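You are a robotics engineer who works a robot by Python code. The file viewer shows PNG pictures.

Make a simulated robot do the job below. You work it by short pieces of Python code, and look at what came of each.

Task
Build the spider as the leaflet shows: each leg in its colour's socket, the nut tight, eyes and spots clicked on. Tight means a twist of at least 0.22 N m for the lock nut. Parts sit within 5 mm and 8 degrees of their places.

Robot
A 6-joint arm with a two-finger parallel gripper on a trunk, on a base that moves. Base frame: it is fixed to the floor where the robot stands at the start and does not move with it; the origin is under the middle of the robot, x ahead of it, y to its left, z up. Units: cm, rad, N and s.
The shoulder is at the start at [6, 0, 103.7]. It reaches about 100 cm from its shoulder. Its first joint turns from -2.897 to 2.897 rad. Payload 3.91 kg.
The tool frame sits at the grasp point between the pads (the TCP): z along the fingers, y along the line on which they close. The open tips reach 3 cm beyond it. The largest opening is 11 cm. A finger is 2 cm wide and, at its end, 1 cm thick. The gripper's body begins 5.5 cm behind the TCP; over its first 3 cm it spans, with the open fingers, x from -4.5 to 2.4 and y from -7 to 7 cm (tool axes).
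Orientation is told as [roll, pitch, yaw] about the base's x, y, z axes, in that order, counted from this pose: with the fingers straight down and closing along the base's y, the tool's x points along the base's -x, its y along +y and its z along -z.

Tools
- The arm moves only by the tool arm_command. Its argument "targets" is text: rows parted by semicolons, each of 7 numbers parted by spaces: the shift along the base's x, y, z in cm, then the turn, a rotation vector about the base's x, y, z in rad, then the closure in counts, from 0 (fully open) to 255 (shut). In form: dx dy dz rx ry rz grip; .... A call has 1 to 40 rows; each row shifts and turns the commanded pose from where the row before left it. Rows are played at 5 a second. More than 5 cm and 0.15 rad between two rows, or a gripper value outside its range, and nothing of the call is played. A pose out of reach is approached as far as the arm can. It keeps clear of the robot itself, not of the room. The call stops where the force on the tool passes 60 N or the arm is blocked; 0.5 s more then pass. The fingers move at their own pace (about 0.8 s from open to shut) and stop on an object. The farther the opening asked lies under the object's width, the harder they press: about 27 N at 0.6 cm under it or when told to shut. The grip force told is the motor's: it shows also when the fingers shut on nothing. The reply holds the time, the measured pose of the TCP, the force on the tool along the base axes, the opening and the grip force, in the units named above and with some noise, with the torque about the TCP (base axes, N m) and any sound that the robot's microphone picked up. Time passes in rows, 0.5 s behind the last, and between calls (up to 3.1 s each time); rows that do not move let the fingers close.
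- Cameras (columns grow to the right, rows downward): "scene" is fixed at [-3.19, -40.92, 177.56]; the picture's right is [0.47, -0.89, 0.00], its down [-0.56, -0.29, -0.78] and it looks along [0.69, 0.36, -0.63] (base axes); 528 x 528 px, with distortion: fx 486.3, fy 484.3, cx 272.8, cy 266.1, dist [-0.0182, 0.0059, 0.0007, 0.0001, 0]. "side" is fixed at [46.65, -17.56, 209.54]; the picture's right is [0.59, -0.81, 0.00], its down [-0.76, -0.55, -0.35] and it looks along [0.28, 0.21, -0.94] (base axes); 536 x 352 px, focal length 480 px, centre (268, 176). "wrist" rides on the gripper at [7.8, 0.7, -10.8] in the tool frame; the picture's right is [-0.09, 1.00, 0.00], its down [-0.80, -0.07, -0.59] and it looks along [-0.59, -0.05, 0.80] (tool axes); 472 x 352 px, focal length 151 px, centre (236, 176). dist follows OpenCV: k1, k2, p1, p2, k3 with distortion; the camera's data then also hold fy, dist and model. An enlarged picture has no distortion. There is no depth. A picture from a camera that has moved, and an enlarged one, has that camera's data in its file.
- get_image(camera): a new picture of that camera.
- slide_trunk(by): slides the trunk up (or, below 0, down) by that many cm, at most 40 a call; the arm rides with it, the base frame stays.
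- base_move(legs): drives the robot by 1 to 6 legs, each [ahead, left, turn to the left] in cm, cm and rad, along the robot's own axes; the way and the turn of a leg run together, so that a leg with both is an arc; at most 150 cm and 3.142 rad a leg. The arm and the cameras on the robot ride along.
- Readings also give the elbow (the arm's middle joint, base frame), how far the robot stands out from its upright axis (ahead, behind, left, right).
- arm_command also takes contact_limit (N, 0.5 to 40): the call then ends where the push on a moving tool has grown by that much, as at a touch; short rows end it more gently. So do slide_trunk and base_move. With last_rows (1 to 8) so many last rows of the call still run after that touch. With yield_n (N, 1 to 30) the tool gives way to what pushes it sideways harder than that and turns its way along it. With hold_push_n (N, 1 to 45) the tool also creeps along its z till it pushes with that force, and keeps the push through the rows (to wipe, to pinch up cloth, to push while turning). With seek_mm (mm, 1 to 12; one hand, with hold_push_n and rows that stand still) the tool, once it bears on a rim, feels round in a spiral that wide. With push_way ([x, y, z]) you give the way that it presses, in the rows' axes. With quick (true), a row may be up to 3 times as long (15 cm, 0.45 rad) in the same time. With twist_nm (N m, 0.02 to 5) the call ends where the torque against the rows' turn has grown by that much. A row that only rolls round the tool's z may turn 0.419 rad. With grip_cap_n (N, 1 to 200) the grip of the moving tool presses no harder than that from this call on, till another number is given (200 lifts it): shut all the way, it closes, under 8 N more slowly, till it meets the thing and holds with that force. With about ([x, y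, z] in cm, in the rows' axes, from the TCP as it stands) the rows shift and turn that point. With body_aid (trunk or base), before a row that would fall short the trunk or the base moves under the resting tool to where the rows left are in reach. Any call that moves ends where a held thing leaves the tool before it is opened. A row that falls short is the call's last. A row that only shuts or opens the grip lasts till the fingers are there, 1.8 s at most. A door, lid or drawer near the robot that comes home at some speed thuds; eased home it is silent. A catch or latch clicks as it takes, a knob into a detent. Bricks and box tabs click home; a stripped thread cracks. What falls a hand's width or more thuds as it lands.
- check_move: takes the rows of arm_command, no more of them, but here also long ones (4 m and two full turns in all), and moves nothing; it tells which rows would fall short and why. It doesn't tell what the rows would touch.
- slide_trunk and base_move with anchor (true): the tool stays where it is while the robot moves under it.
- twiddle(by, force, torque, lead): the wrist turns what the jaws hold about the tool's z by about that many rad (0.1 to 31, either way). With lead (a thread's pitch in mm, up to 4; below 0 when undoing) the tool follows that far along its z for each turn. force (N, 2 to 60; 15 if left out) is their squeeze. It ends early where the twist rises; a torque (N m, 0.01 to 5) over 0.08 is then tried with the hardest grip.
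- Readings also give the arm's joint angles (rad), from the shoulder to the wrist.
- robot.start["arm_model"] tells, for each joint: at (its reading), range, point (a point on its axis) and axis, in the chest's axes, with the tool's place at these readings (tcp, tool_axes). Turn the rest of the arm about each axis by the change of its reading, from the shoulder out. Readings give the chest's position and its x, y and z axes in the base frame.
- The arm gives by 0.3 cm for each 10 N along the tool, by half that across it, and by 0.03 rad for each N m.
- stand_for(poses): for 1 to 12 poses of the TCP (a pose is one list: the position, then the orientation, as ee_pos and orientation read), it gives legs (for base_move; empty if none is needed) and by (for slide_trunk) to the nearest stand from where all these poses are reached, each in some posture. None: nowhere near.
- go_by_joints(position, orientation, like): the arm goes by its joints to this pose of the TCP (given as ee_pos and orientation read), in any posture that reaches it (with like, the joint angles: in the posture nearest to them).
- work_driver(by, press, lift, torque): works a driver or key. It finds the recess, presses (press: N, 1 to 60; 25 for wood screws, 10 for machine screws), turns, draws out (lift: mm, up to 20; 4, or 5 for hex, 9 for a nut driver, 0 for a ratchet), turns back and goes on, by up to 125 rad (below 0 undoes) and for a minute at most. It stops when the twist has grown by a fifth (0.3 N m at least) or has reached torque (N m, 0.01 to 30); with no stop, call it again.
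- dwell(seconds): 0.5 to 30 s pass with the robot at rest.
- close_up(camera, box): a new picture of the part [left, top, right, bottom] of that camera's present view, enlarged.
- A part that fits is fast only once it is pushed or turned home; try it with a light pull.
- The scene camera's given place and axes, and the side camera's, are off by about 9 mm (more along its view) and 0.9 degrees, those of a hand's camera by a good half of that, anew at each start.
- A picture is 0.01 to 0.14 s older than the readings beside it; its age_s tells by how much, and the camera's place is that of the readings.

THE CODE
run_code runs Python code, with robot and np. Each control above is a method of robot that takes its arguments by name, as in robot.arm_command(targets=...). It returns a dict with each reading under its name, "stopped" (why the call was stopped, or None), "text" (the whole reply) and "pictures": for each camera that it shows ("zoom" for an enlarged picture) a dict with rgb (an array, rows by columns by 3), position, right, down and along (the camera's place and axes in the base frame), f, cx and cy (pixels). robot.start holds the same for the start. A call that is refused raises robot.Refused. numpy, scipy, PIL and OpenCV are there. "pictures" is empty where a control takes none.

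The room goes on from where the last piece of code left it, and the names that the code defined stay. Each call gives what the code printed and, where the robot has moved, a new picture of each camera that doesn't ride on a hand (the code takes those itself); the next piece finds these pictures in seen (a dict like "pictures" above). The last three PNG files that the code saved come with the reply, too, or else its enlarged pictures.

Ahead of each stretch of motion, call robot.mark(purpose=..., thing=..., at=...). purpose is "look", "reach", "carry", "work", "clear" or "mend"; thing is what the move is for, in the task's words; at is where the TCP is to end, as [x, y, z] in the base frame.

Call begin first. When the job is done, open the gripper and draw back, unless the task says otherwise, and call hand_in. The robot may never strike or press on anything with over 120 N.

Request:
begin()

```text
The code runs in /workdir/runs/start0.
clock: 0.0
ee_pos: [16.02, -43.7, 113.32]
orientation: [0.001, -0.001, -0.001]
wrist_force: [0.1, -0.3, 0.1]
wrist_torque: [0.02, -0.03, -0.04]
finger_gap: 11.0
grasp_force: 0.0
joint angles: [1.196, 0.347, 0.0, 1.415, 0.0, 1.379, -1.196]
elbow: [9.44, -9.41, 145.79]
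trunk travel left (down, up): [-45.2, 8.8]
robot x, y, heading: [0.13, -0.02, 0.001]
stands out: [28.0, 28.0, 28.0, 50.7]
chest position: [-0.16, -0.09, 103.68]
chest axes: [[1.0, 0.0, 0.0001], [0.0, 1.0, 0.0012], [-0.0001, -0.0012, 1.0]]
at 0 s; pictures: scene, side
```

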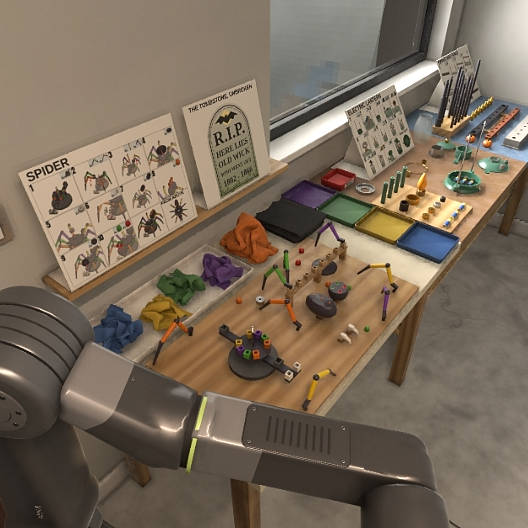

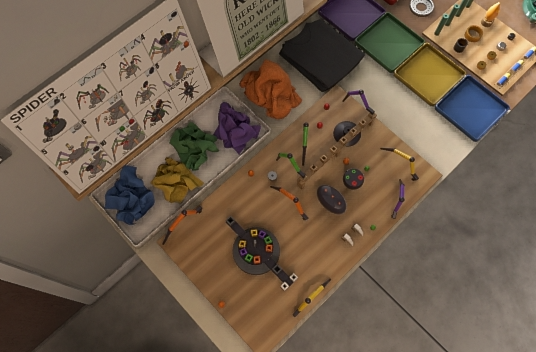

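```python
from PIL import Image
import cv2
print(robot.start.keys())
print(robot.start['text'] if 'text' in robot.start else '')
print(robot.start['arm_model'])
def save(p,name,scale=1):
    im=Image.fromarray(p['rgb'])
    if scale!=1: im=im.resize((int(im.width*scale),int(im.height*scale)),Image.LANCZOS)
    im.save(name)
r=robot.close_up(camera='scene',box=[10,105,210,305])
print(r.keys()); p=r['pictures']['zoom']; print({k:v for k,v in p.items() if k!='rgb'}, p['rgb'].shape)
save(p,'a.png',2)
r=robot.close_up(camera='side',box=[0,0,220,200])
p=r['pictures']['zoom']; print({k:v for k,v in p.items() if k!='rgb'}, p['rgb'].shape)
save(p,'b.png',2)
```

```text
dict_keys(['stopped', 'text', 'clock', 'ee_pos', 'orientation', 'wrist_force', 'wrist_torque', 'finger_gap', 'grasp_force', 'joint angles', 'elbow', 'trunk travel left (down, up)', 'robot x, y, heading', 'stands out', 'chest position', 'chest axes', 'pictures', 'arm_model'])
clock: 0.0
ee_pos: [16.02, -43.7, 113.32]
orientation: [0.001, -0.001, -0.001]
wrist_force: [0.1, -0.3, 0.1]
wrist_torque: [0.02, -0.03, -0.04]
finger_gap: 11.0
grasp_force: 0.0
joint angles: [1.196, 0.347, 0.0, 1.415, 0.0, 1.379, -1.196]
elbow: [9.44, -9.41, 145.79]
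trunk travel left (down, up): [-45.2, 8.8]
robot x, y, heading: [0.13, -0.02, 0.001]
stands out: [28.0, 28.0, 28.0, 50.7]
chest position: [-0.16, -0.09, 103.68]
chest axes: [[1.0, 0.0, 0.0001], [0.0, 1.0, 0.0012], [-0.0001, -0.0012, 1.0]]
{'at': [1.19555, 0.34645, 0.0, 1.41633, -0.00017, 1.37846, -1.19555], 'range': [[-2.86234, 2.86234], [-1.46608, 2.05949], [0.0, 0.0], [0.03491, 2.6529], [-2.86234, 2.86234], [-2.00713, 2.00713], [-3.00197, 3.00197]], 'point': [[6.01, 0.11, -17.99], [6.01, 0.13, 0.01], [7.62, -3.93, 12.15], [9.64, -9.03, 42.16], [13.44, -18.68, 35.07], [16.19, -43.42, 30.43], [16.19, -43.44, 23.43]], 'axis': [[-0.0001, -0.0012, -1.0], [0.9304, 0.3665, -0.0006], [0.0, 0.0, 0.0], [0.9304, 0.3665, -0.0006], [0.3597, -0.9136, -0.1898], [0.9304, 0.3665, -0.0007], [-0.0001, -0.0015, -1.0]], 'slides': [False, False, False, False, False, False, False], 'tcp': [16.18, -43.46, 9.93], 'tool_axes': [[-1.0, 0.0, 0.0001], [0.0, 1.0, -0.0015], [-0.0001, -0.0015, -1.0]]}
dict_keys(['stopped', 'text', '2.61 times; it has an f, cx and cy of its own', 'pictures'])
{'position': array([ -3.19, -40.92, 177.56]), 'right': array([ 0.4651, -0.8853,  0.    ]), 'down': array([-0.5564, -0.2923, -0.7778]), 'along': array([ 0.6885,  0.3617, -0.6285]), 'f': 1269.8, 'cx': 691.5, 'cy': 425.7, 'age_s': 0.022} (528, 528, 3)
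{'position': array([ 46.65, -17.56, 209.54]), 'right': array([ 0.5898, -0.8075,  0.    ]), 'down': array([-0.757 , -0.5529, -0.3482]), 'along': array([ 0.2812,  0.2054, -0.9374]), 'f': 843.9, 'cx': 471.7, 'cy': 309.8, 'age_s': 0.02} (352, 536, 3)
at 0 s; pictures: a.png, b.png
```

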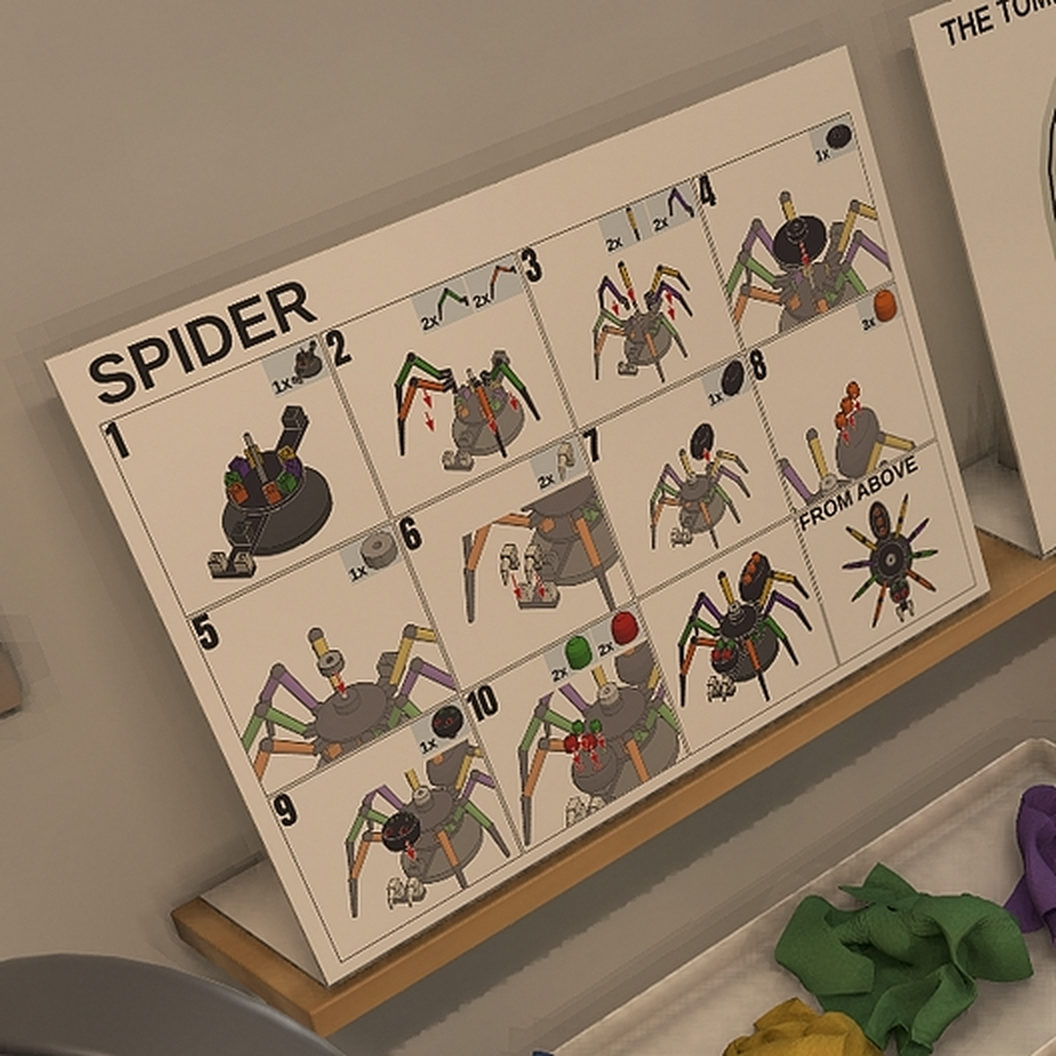

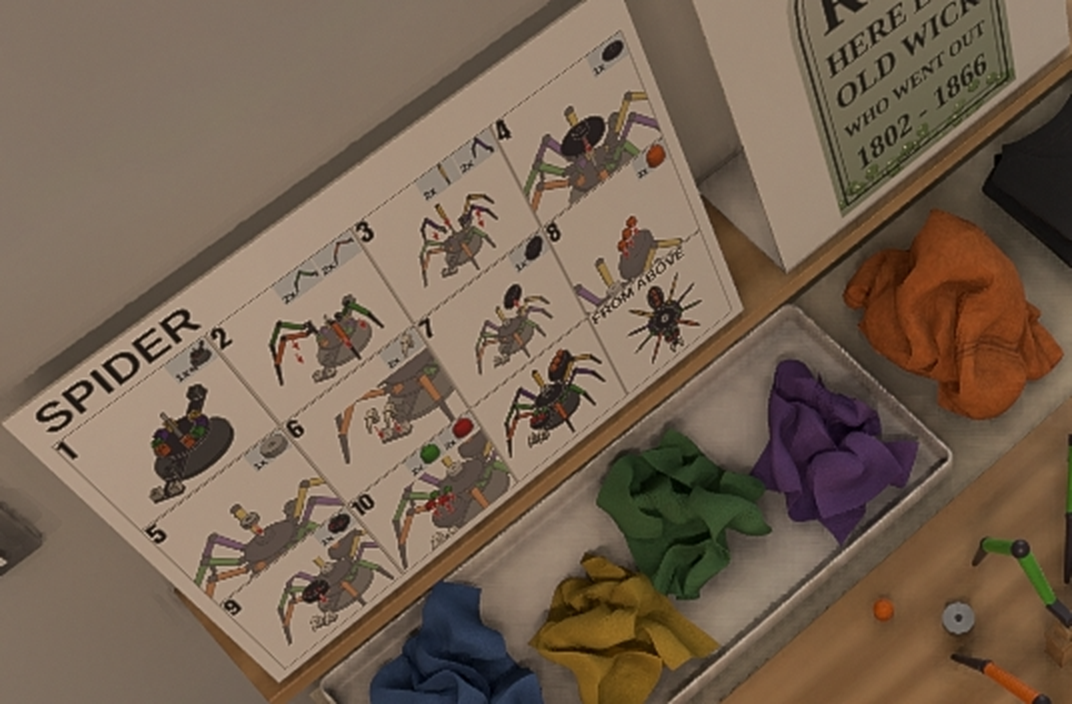

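```python
def zoom(cam,box,name=None,scale=2):
    p=robot.close_up(camera=cam,box=[int(b) for b in box])['pictures']['zoom']
    if name: save(p,name,scale)
    return p
zoom('scene',[25,150,113,238],'a.png')
zoom('scene',[95,120,183,208],'b.png')
zoom('scene',[45,205,133,293],'c.png')
```

```text
at 0 s; pictures: a.png, b.png, c.png
```

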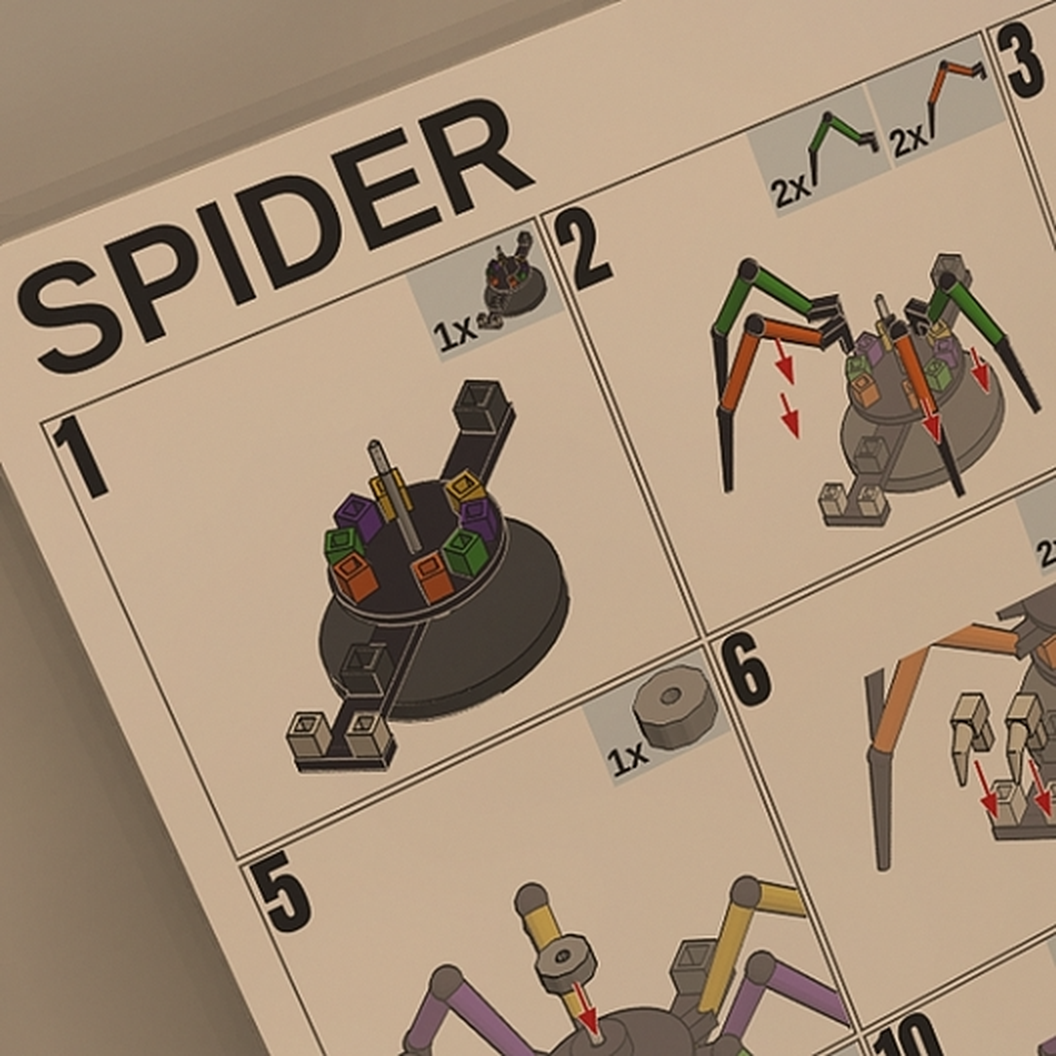

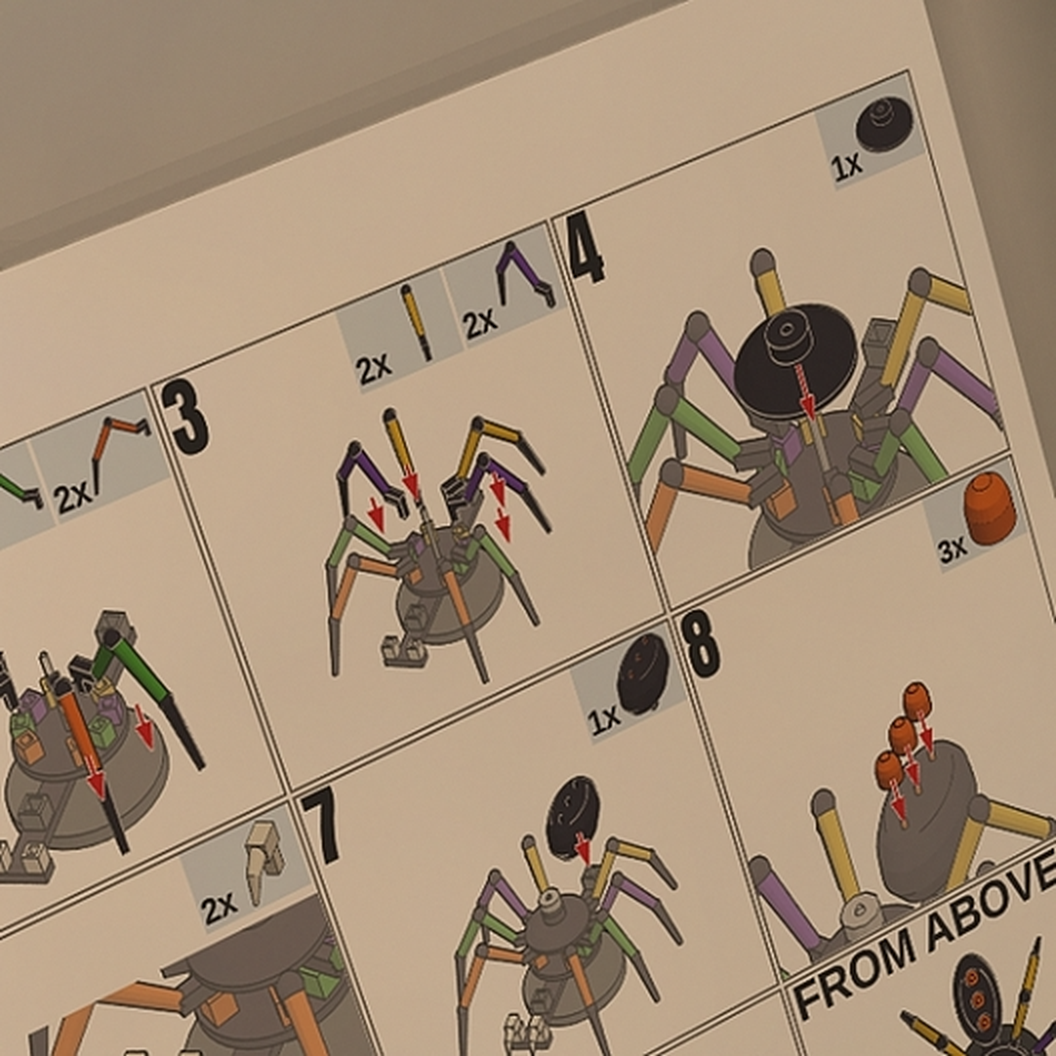

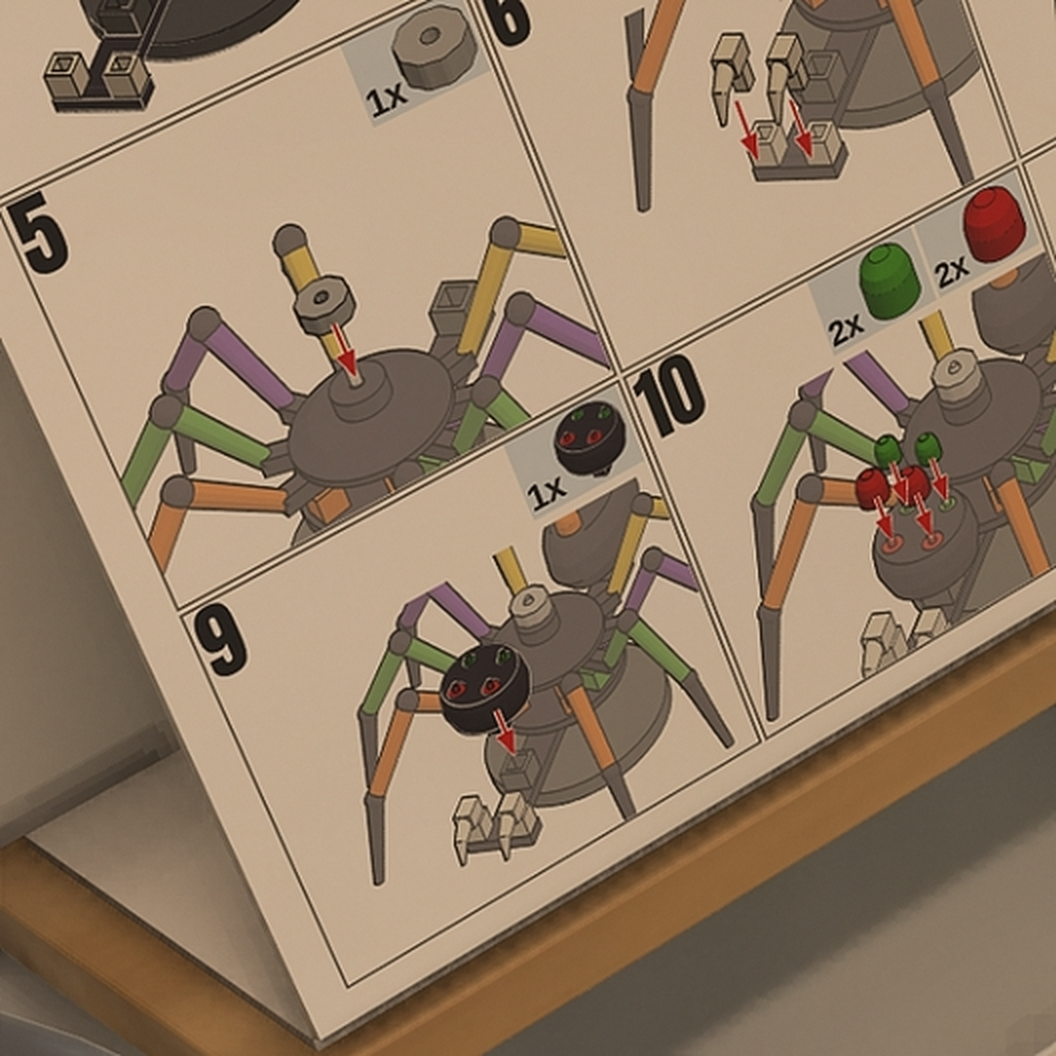

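```python
zoom('scene',[115,165,203,253],'a.png')
zoom('scene',[140,200,440,430],'b.png')
zoom('side',[150,75,450,330],'c.png',2.5)
```

```text
at 0 s; pictures: a.png, b.png, c.png
```

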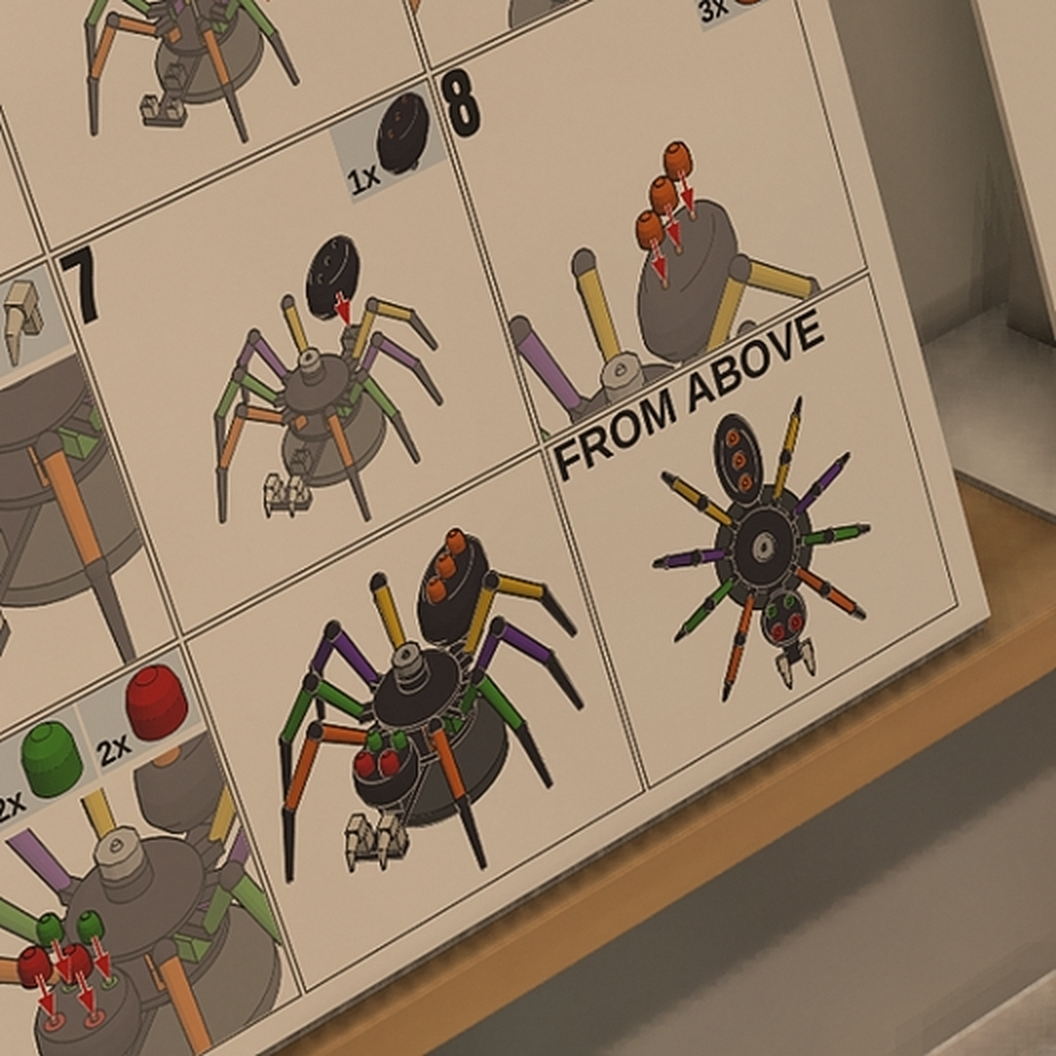

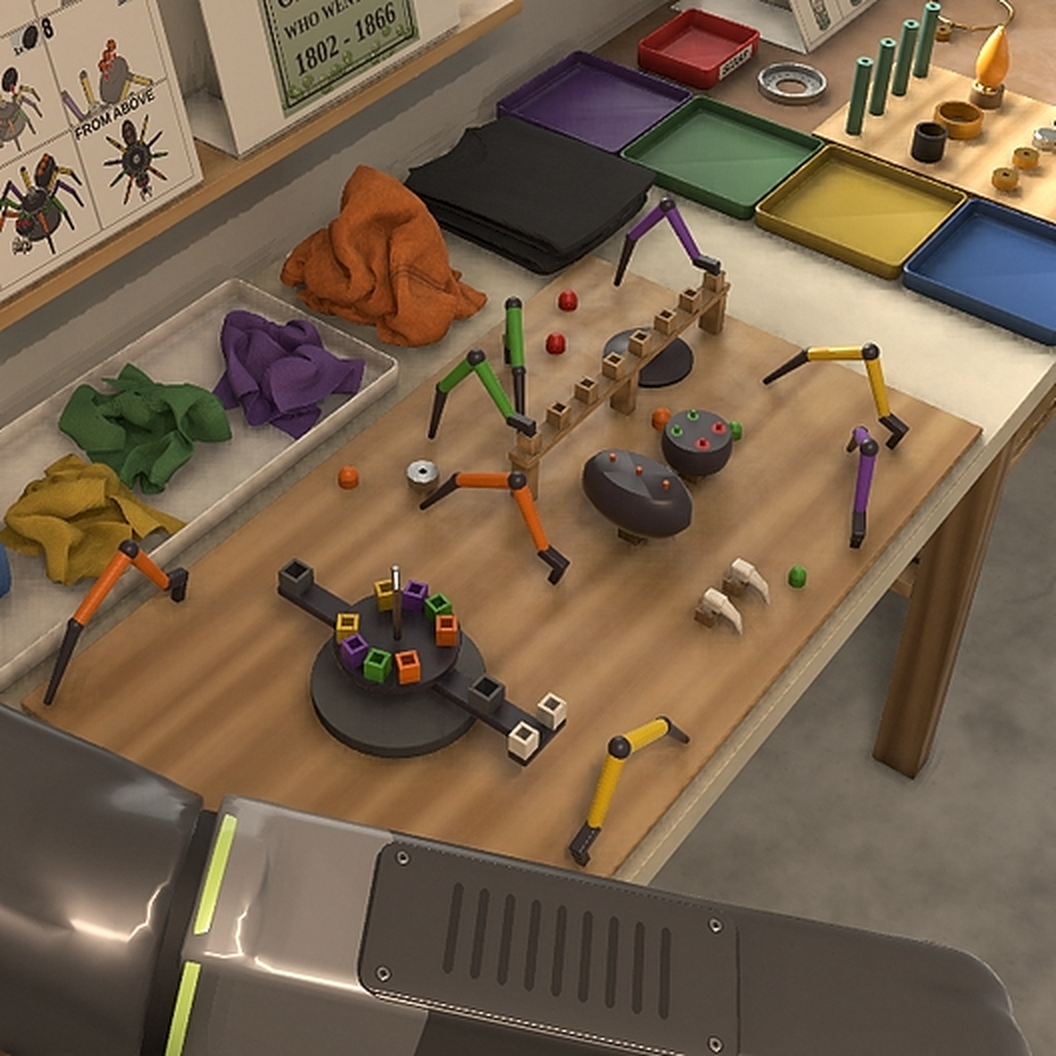

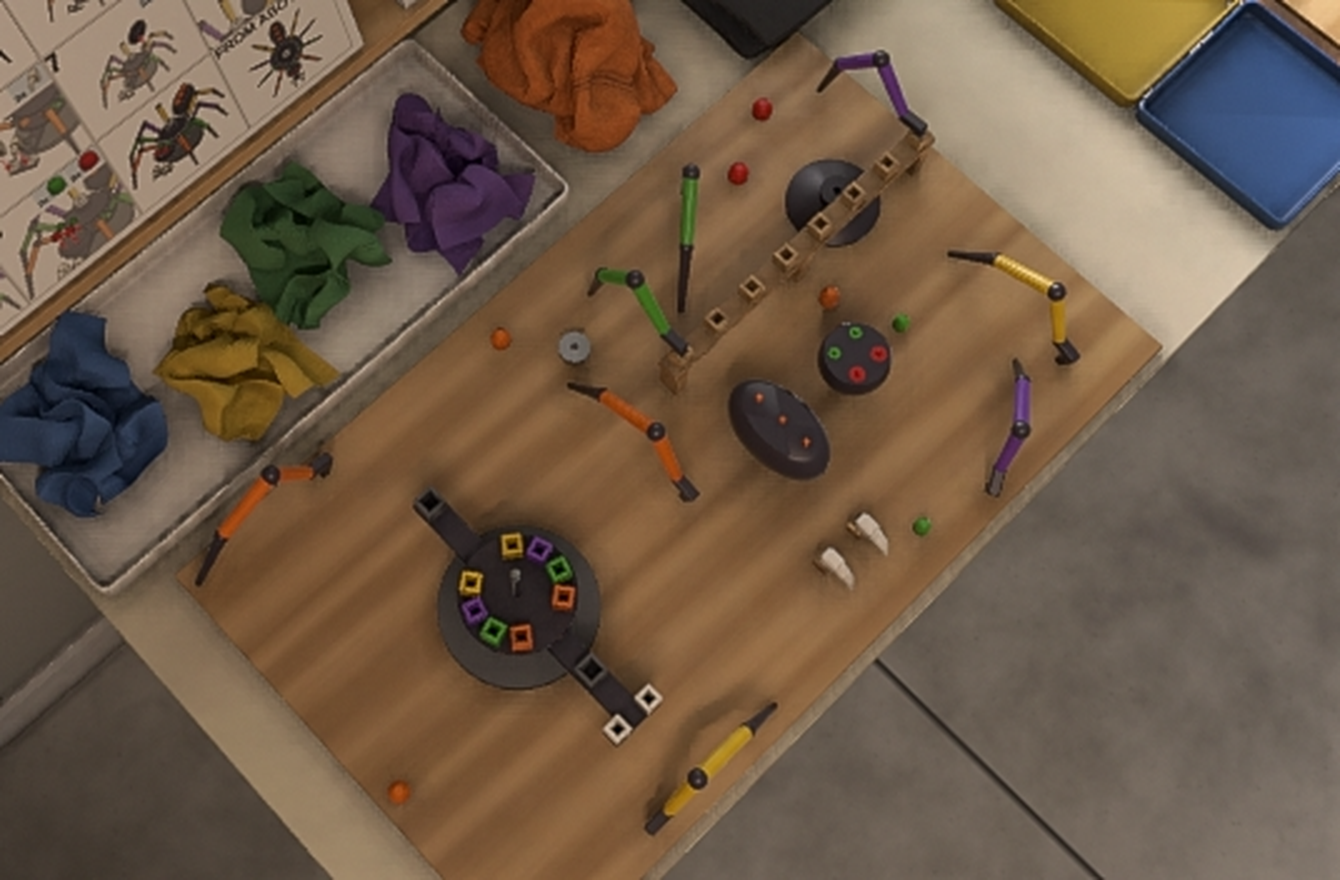

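```python
zoom('scene',[215,310,310,405],'a.png')
zoom('scene',[245,240,335,335],'b.png')
zoom('scene',[300,215,405,320],'c.png')
```

```text
at 0 s; pictures: a.png, b.png, c.png
```

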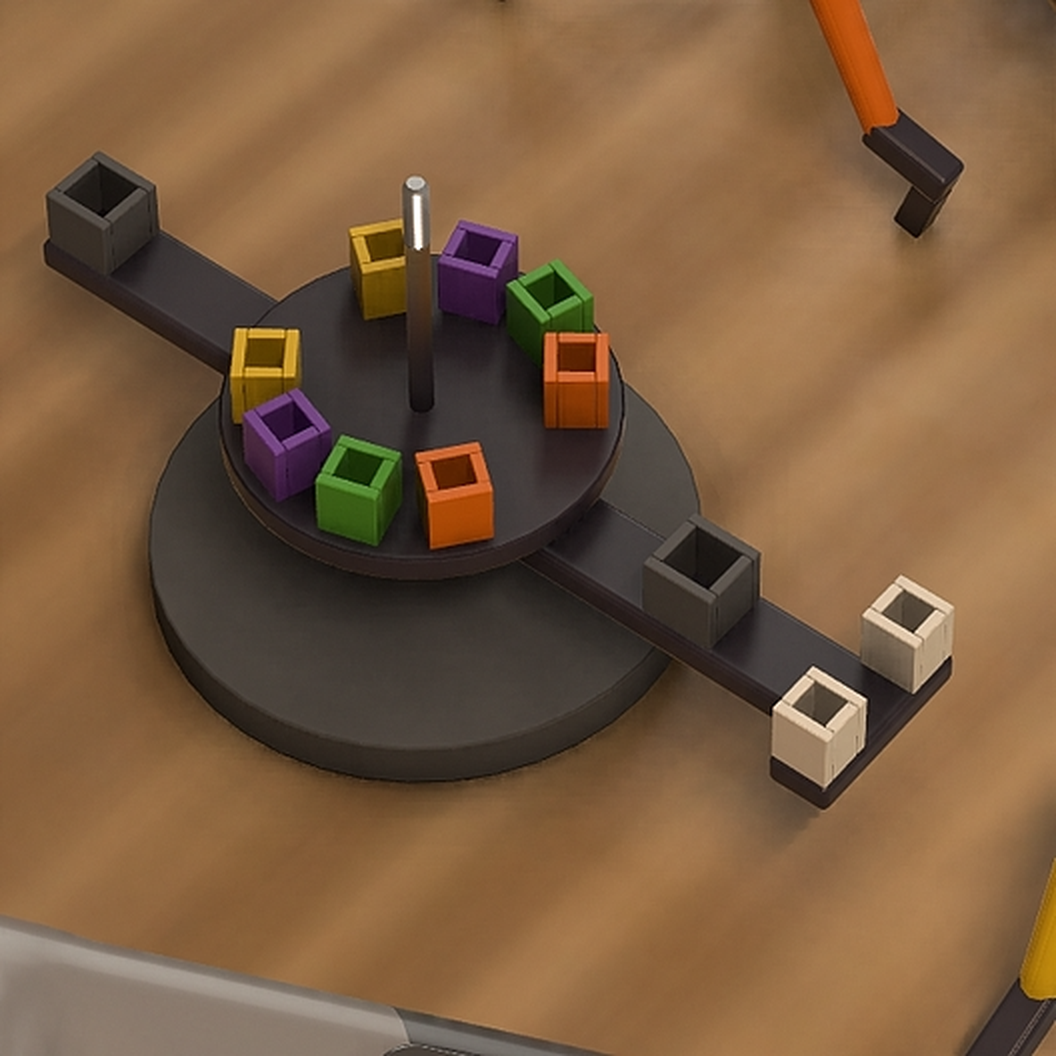

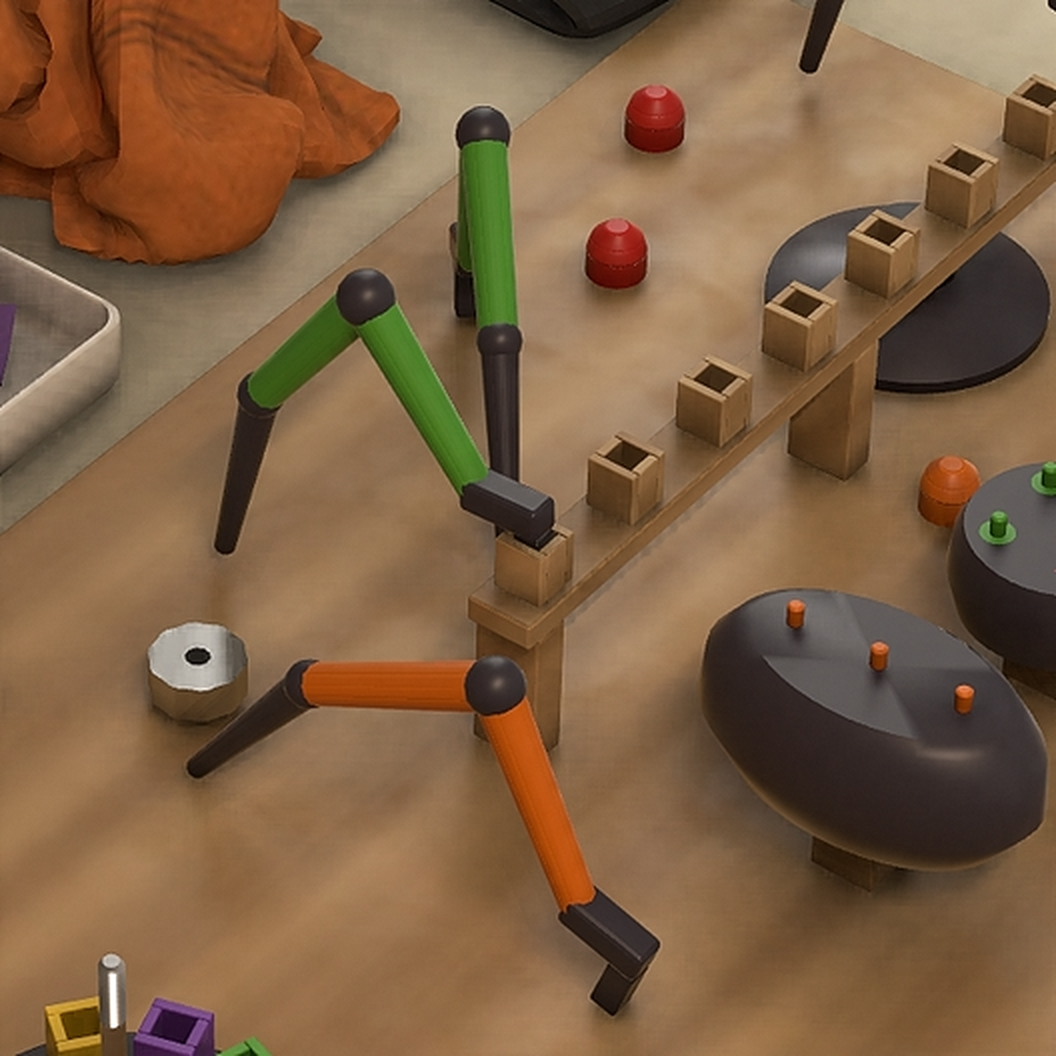

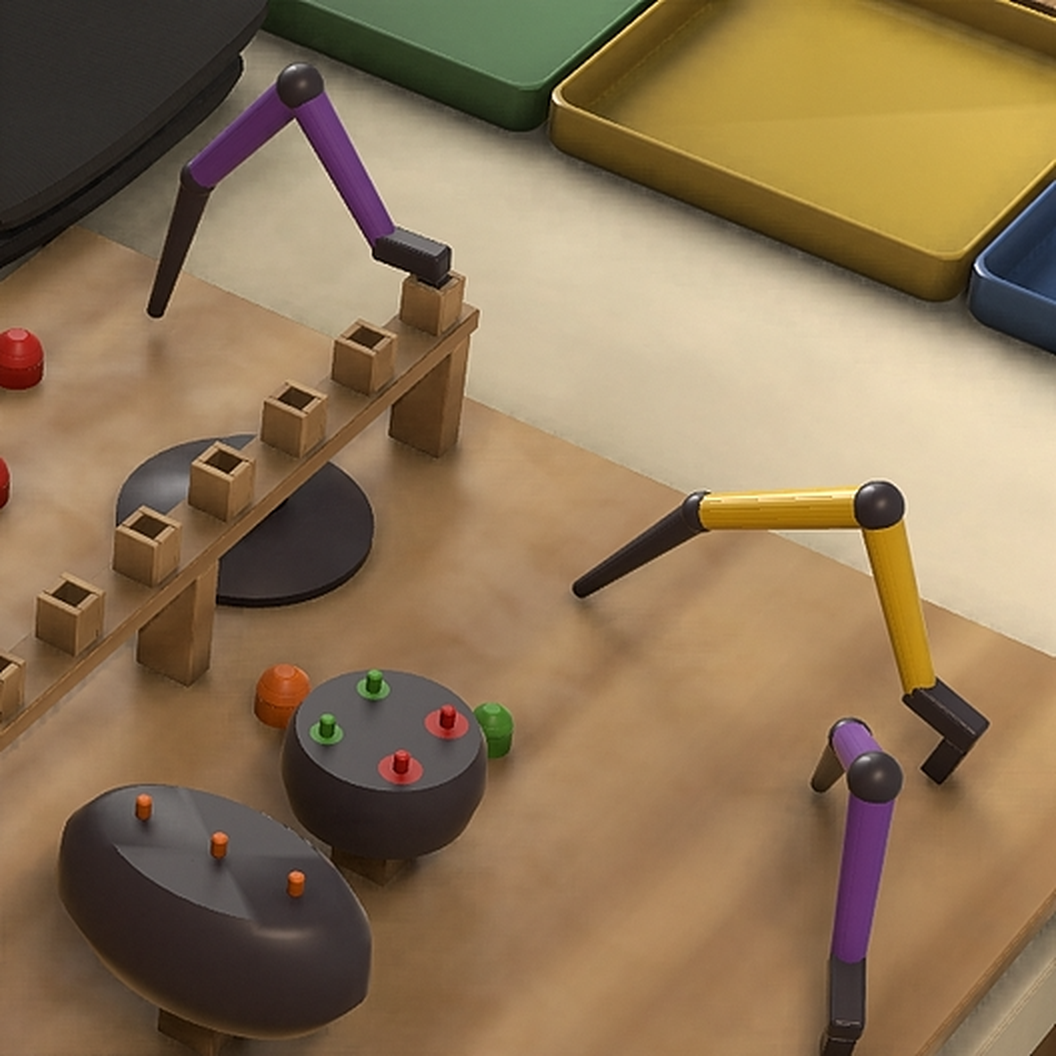

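```python
zoom('side',[215,210,335,320],'a.png',3)
zoom('side',[240,110,360,225],'b.png',3)
zoom('side',[310,80,430,250],'c.png',3)
```

```text
at 0 s; pictures: a.png, b.png, c.png
```

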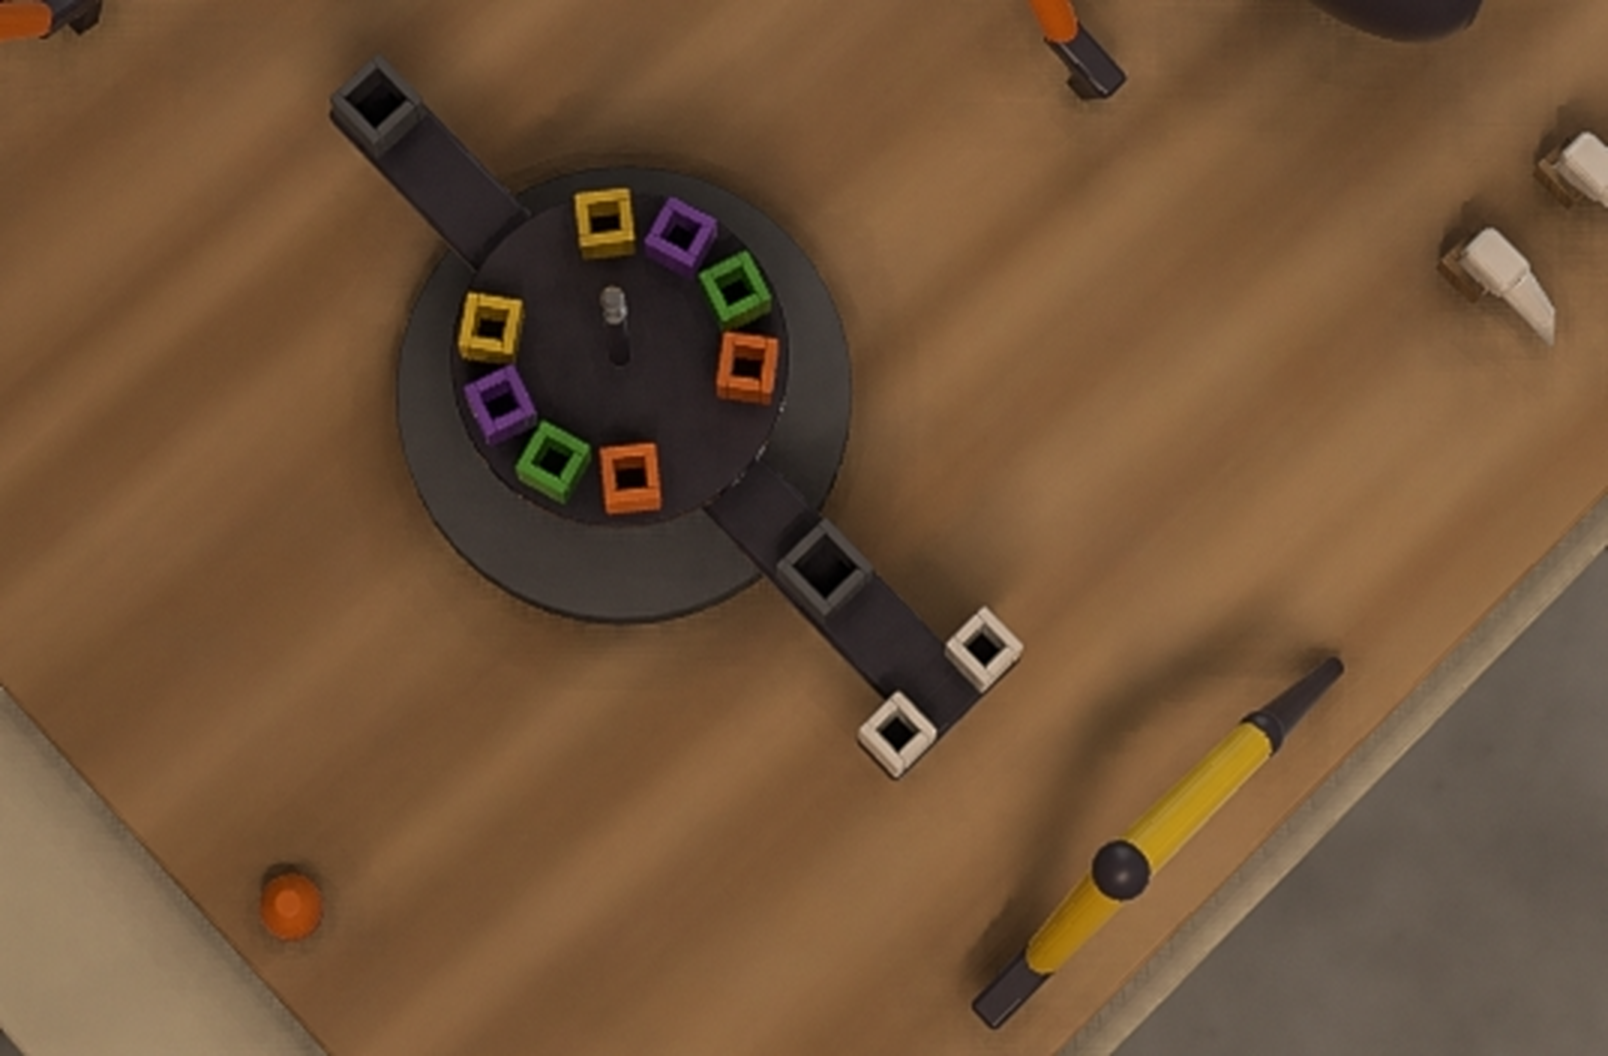

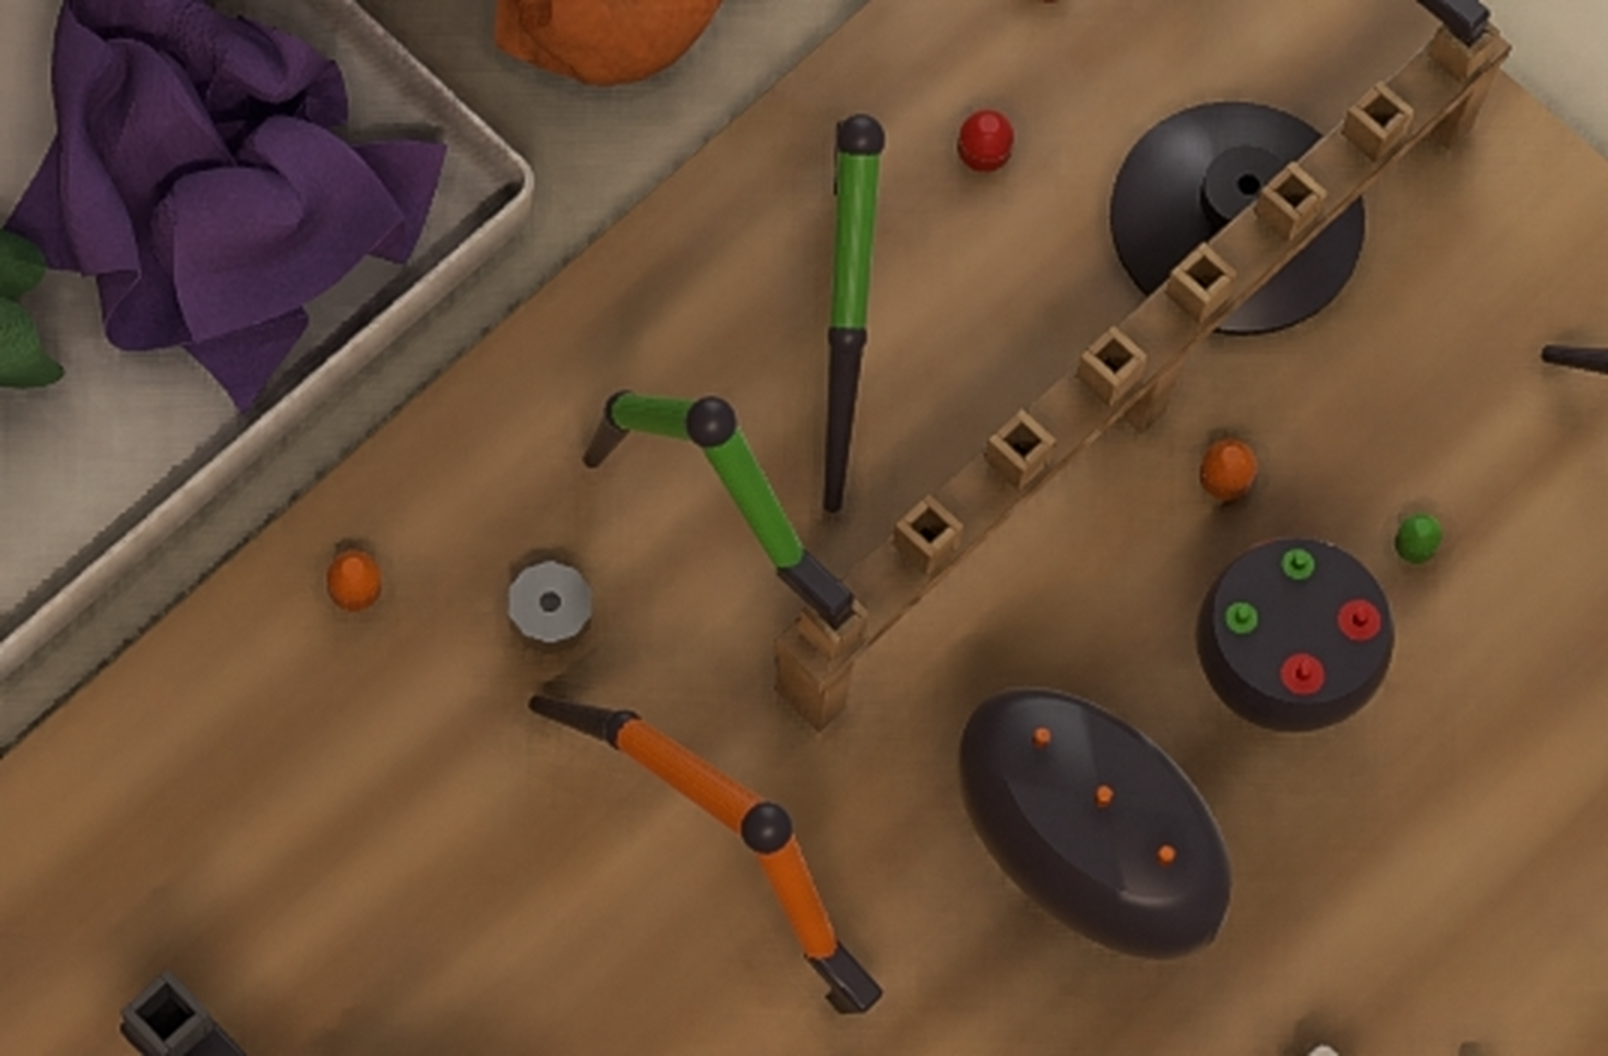

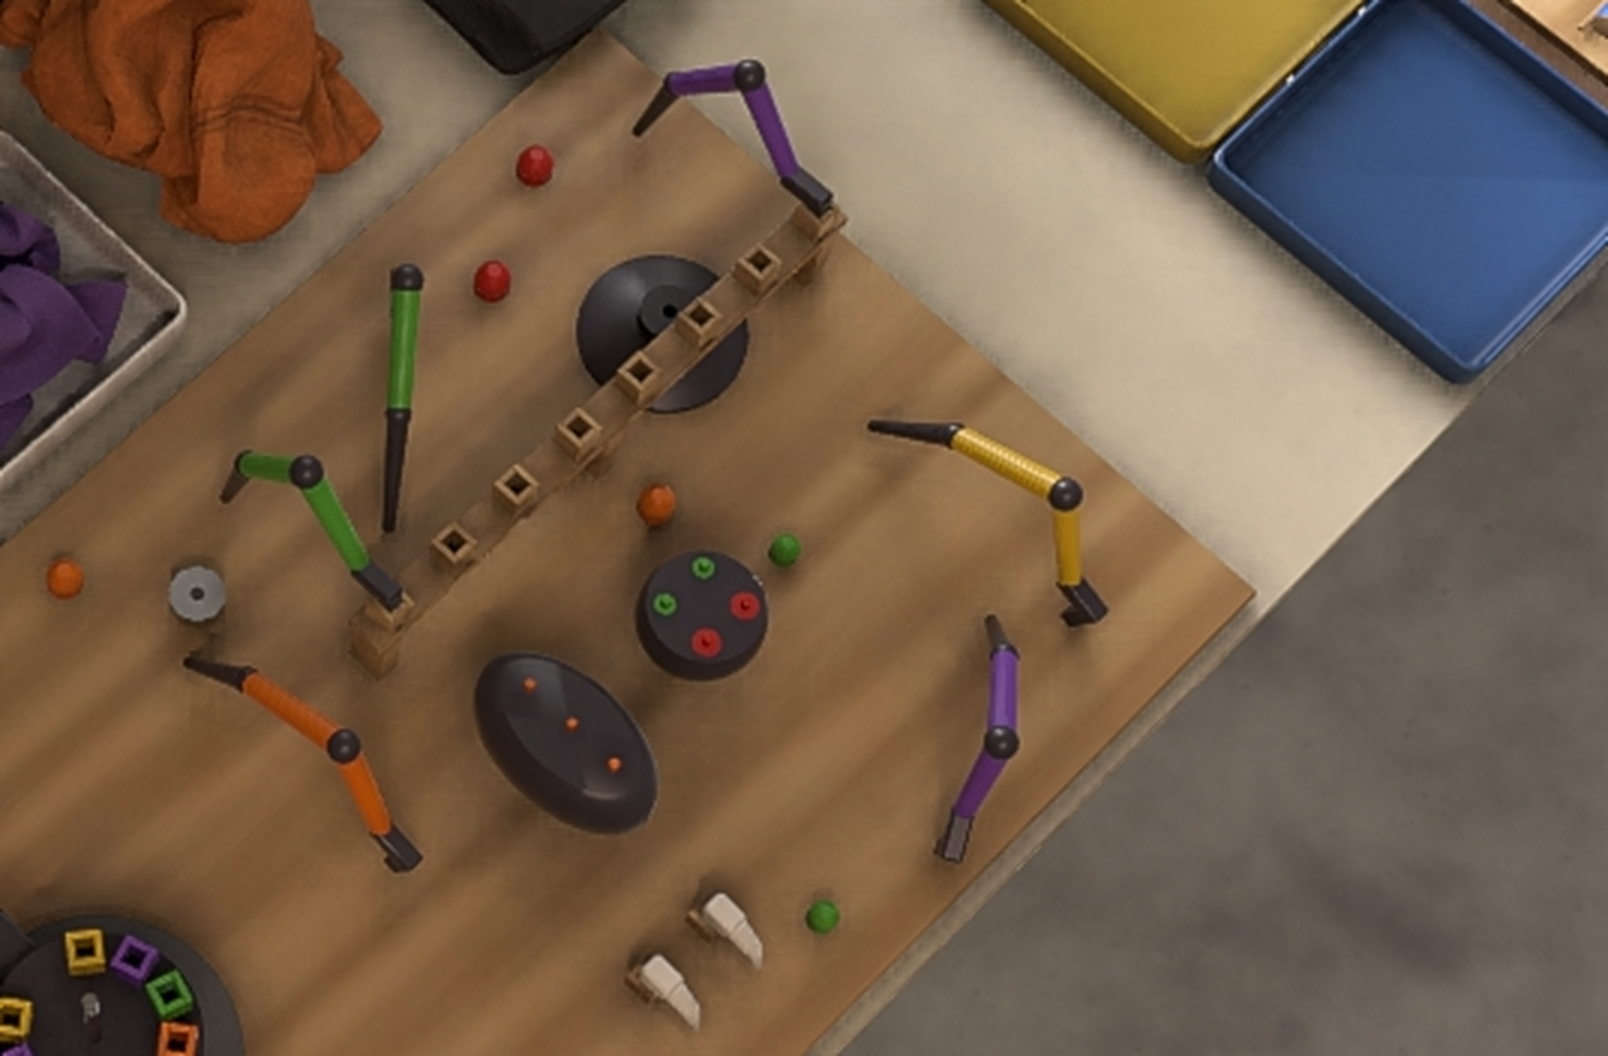

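```python
import time, os, pickle
print(os.getcwd())
from scipy.spatial.transform import Rotation as Rot
from scipy.optimize import least_squares
np.set_printoptions(precision=3,suppress=True,linewidth=160)
Z={}
def zoom(cam,box,name=None,scale=2,key=None):
    p=robot.close_up(camera=cam,box=[int(b) for b in box])['pictures']['zoom']
    p['cam']=cam; p['scale']=scale
    if name: save(p,name,scale)
    if key: Z[key]=p
    return p
zoom('scene',[215,310,310,405],None,2,'sc_body')
zoom('scene',[245,240,335,335],None,2,'sc_rack')
zoom('scene',[300,215,405,320],None,2,'sc_far')
zoom('side',[215,210,335,320],None,3,'sd_body')
zoom('side',[240,110,360,225],None,3,'sd_rack')
zoom('side',[310,80,430,250],None,3,'sd_far')
for k,p in Z.items(): print(k,p['f'],p['cx'],p['cy'],p['right'],p['along'])
def ray0(p,u,v):
    s=p['scale']; u=(u+0.5)/s-0.5; v=(v+0.5)/s-0.5
    d=p['along']+p['right']*(u-p['cx'])/p['f']+p['down']*(v-p['cy'])/p['f']
    return np.array(p['position'],float),d/np.linalg.norm(d)
def tri(rays):
    A=np.zeros((3,3));b=np.zeros(3)
    for o,d in rays:
        M=np.eye(3)-np.outer(d,d);A+=M;b+=M@o
    x=np.linalg.solve(A,b)
    return x,[np.linalg.norm(np.cross(x-o,d)) for o,d in rays]
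pts={
'stud_top':[('sc_body',415,183),('sd_body',613,294)],
'stud_base':[('sc_body',422,404),('sd_body',619,354)],
'abd_sock':[('sc_body',102,189),('sd_body',377,100)],
'head_sock':[('sc_body',702,556),('sd_body',825,566)],
'fangR':[('sc_body',819,702),('sd_body',897,731)],
'fangL':[('sc_body',908,609),('sd_body',984,646)],
'yelR':[('sc_body',265,349),('sd_body',491,323)],
'oraR':[('sc_body',454,468),('sd_body',630,473)],
'oraL':[('sc_body',576,354),('sd_body',748,364)],
'grnL':[('sc_body',550,288),('sd_body',735,286)],
'purL':[('sc_body',479,246),('sd_body',681,233)],
'nut':[('sc_rack',197,656),('sd_rack',550,601)],
'g1knee':[('sc_rack',366,296),('sd_rack',711,421)],
'g1foot':[('sc_rack',225,548),('sd_rack',591,461)],
'g2knee':[('sc_rack',483,132),('sd_rack',861,137)],
'o1knee':[('sc_rack',495,685),('sd_rack',767,827)],
'o1foot':[('sc_rack',195,769),('sd_rack',535,704)],
'o1ank':[('sc_rack',303,684),('sd_rack',620,730)],
'rack2':[('sc_rack',625,456),('sd_rack',929,525)],
'rack6':[('sc_rack',962,164),('sd_rack',1294,191)],
'abd_p1':[('sc_rack',795,605),('sd_rack',1042,734)],
'abd_p2':[('sc_rack',878,647),('sd_rack',1104,793)],
'abd_p3':[('sc_rack',964,690),('sd_rack',1167,852)],
'red1':[('sc_rack',616,226),('sd_rack',987,121)],
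'p1knee':[('sc_far',300,85),('sd_far',749,75)],
'p1foot':[('sc_far',155,313),('sd_far',638,131)],
'y1knee':[('sc_far',880,504),('sd_far',1066,493)],
'y1foot':[('sc_far',579,591),('sd_far',873,427)],
'p2knee':[('sc_far',874,777),('sd_far',1001,741)],
'hr1':[('sc_far',401,755),('sd_far',707,639)],
}
for k,o in pts.items():
    x,e=tri([ray0(Z[a],u,v) for a,u,v in o]); print(k,x,np.round(e,2))
```

```text
/workdir/runs/start0
sc_body 2686.9 320.8 -243.5 [ 0.465 -0.885  0.   ] [ 0.689  0.362 -0.628]
sc_rack 2689.3 168.8 145.1 [ 0.465 -0.885  0.   ] [ 0.689  0.362 -0.628]
sc_far 2432.5 -135.2 257.1 [ 0.465 -0.885  0.   ] [ 0.689  0.362 -0.628]
sd_body 1534.4 245.6 -108.8 [ 0.59  -0.807  0.   ] [ 0.281  0.205 -0.937]
sd_rack 1467.6 170.1 202.0 [ 0.59  -0.807  0.   ] [ 0.281  0.205 -0.937]
sd_far 992.8 56.8 198.8 [ 0.59  -0.807  0.   ] [ 0.281  0.205 -0.937]
stud_top [65.682  0.515 94.327] [0.2 0.2]
stud_base [65.608  0.493 87.407] [0.21 0.21]
abd_sock [67.212  9.825 88.232] [0.18 0.18]
head_sock [64.152 -7.287 88.107] [0.27 0.27]
fangR [ 61.781 -11.265  88.175] [0.29 0.29]
fangL [ 64.904 -11.828  88.119] [0.29 0.29]
yelR [63.979  3.461 89.263] [0.22 0.22]
oraR [62.953 -1.875 89.251] [0.23 0.23]
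oraL [67.11  -2.638 89.176] [0.25 0.25]
grnL [68.628 -1.135 89.08 ] [0.23 0.23]
purL [68.93   0.853 89.165] [0.21 0.21]
nut [85.319  9.459 83.202] [0.2 0.2]
g1knee [89.462  6.804 93.163] [0.15 0.15]
g1foot [90.115 11.309 82.377] [0.16 0.16]
g2knee [101.041   9.251  89.639] [0.15 0.15]
o1knee [81.292 -0.989 90.079] [0.22 0.22]
o1foot [82.679  8.091 82.046] [0.19 0.19]
o1ank [82.088  4.622 87.004] [0.21 0.21]
rack2 [92.383  0.781 88.09 ] [0.22 0.22]
rack6 [108.179  -1.978  87.714] [0.24 0.24]
abd_p1 [88.729 -5.577 88.598] [0.25 0.25]
abd_p2 [88.276 -8.003 88.612] [0.27 0.27]
abd_p3 [ 87.863 -10.438  88.589] [0.27 0.27]
red1 [107.014   7.857  82.752] [0.16 0.16]
p1knee [117.087   2.022  92.61 ] [0.14 0.14]
p1foot [117.827   6.575  81.703] [0.19 0.19]
y1knee [109.538 -19.611  89.323] [0.28 0.28]
y1foot [111.304 -10.738  81.289] [0.3 0.3]
p2knee [ 98.046 -23.074  89.322] [0.32 0.32]
hr1 [ 95.613 -10.498  86.804] [0.25 0.25]
at 0 s; pictures: 019_zoom.png, 020_zoom.png, 021_zoom.png
```

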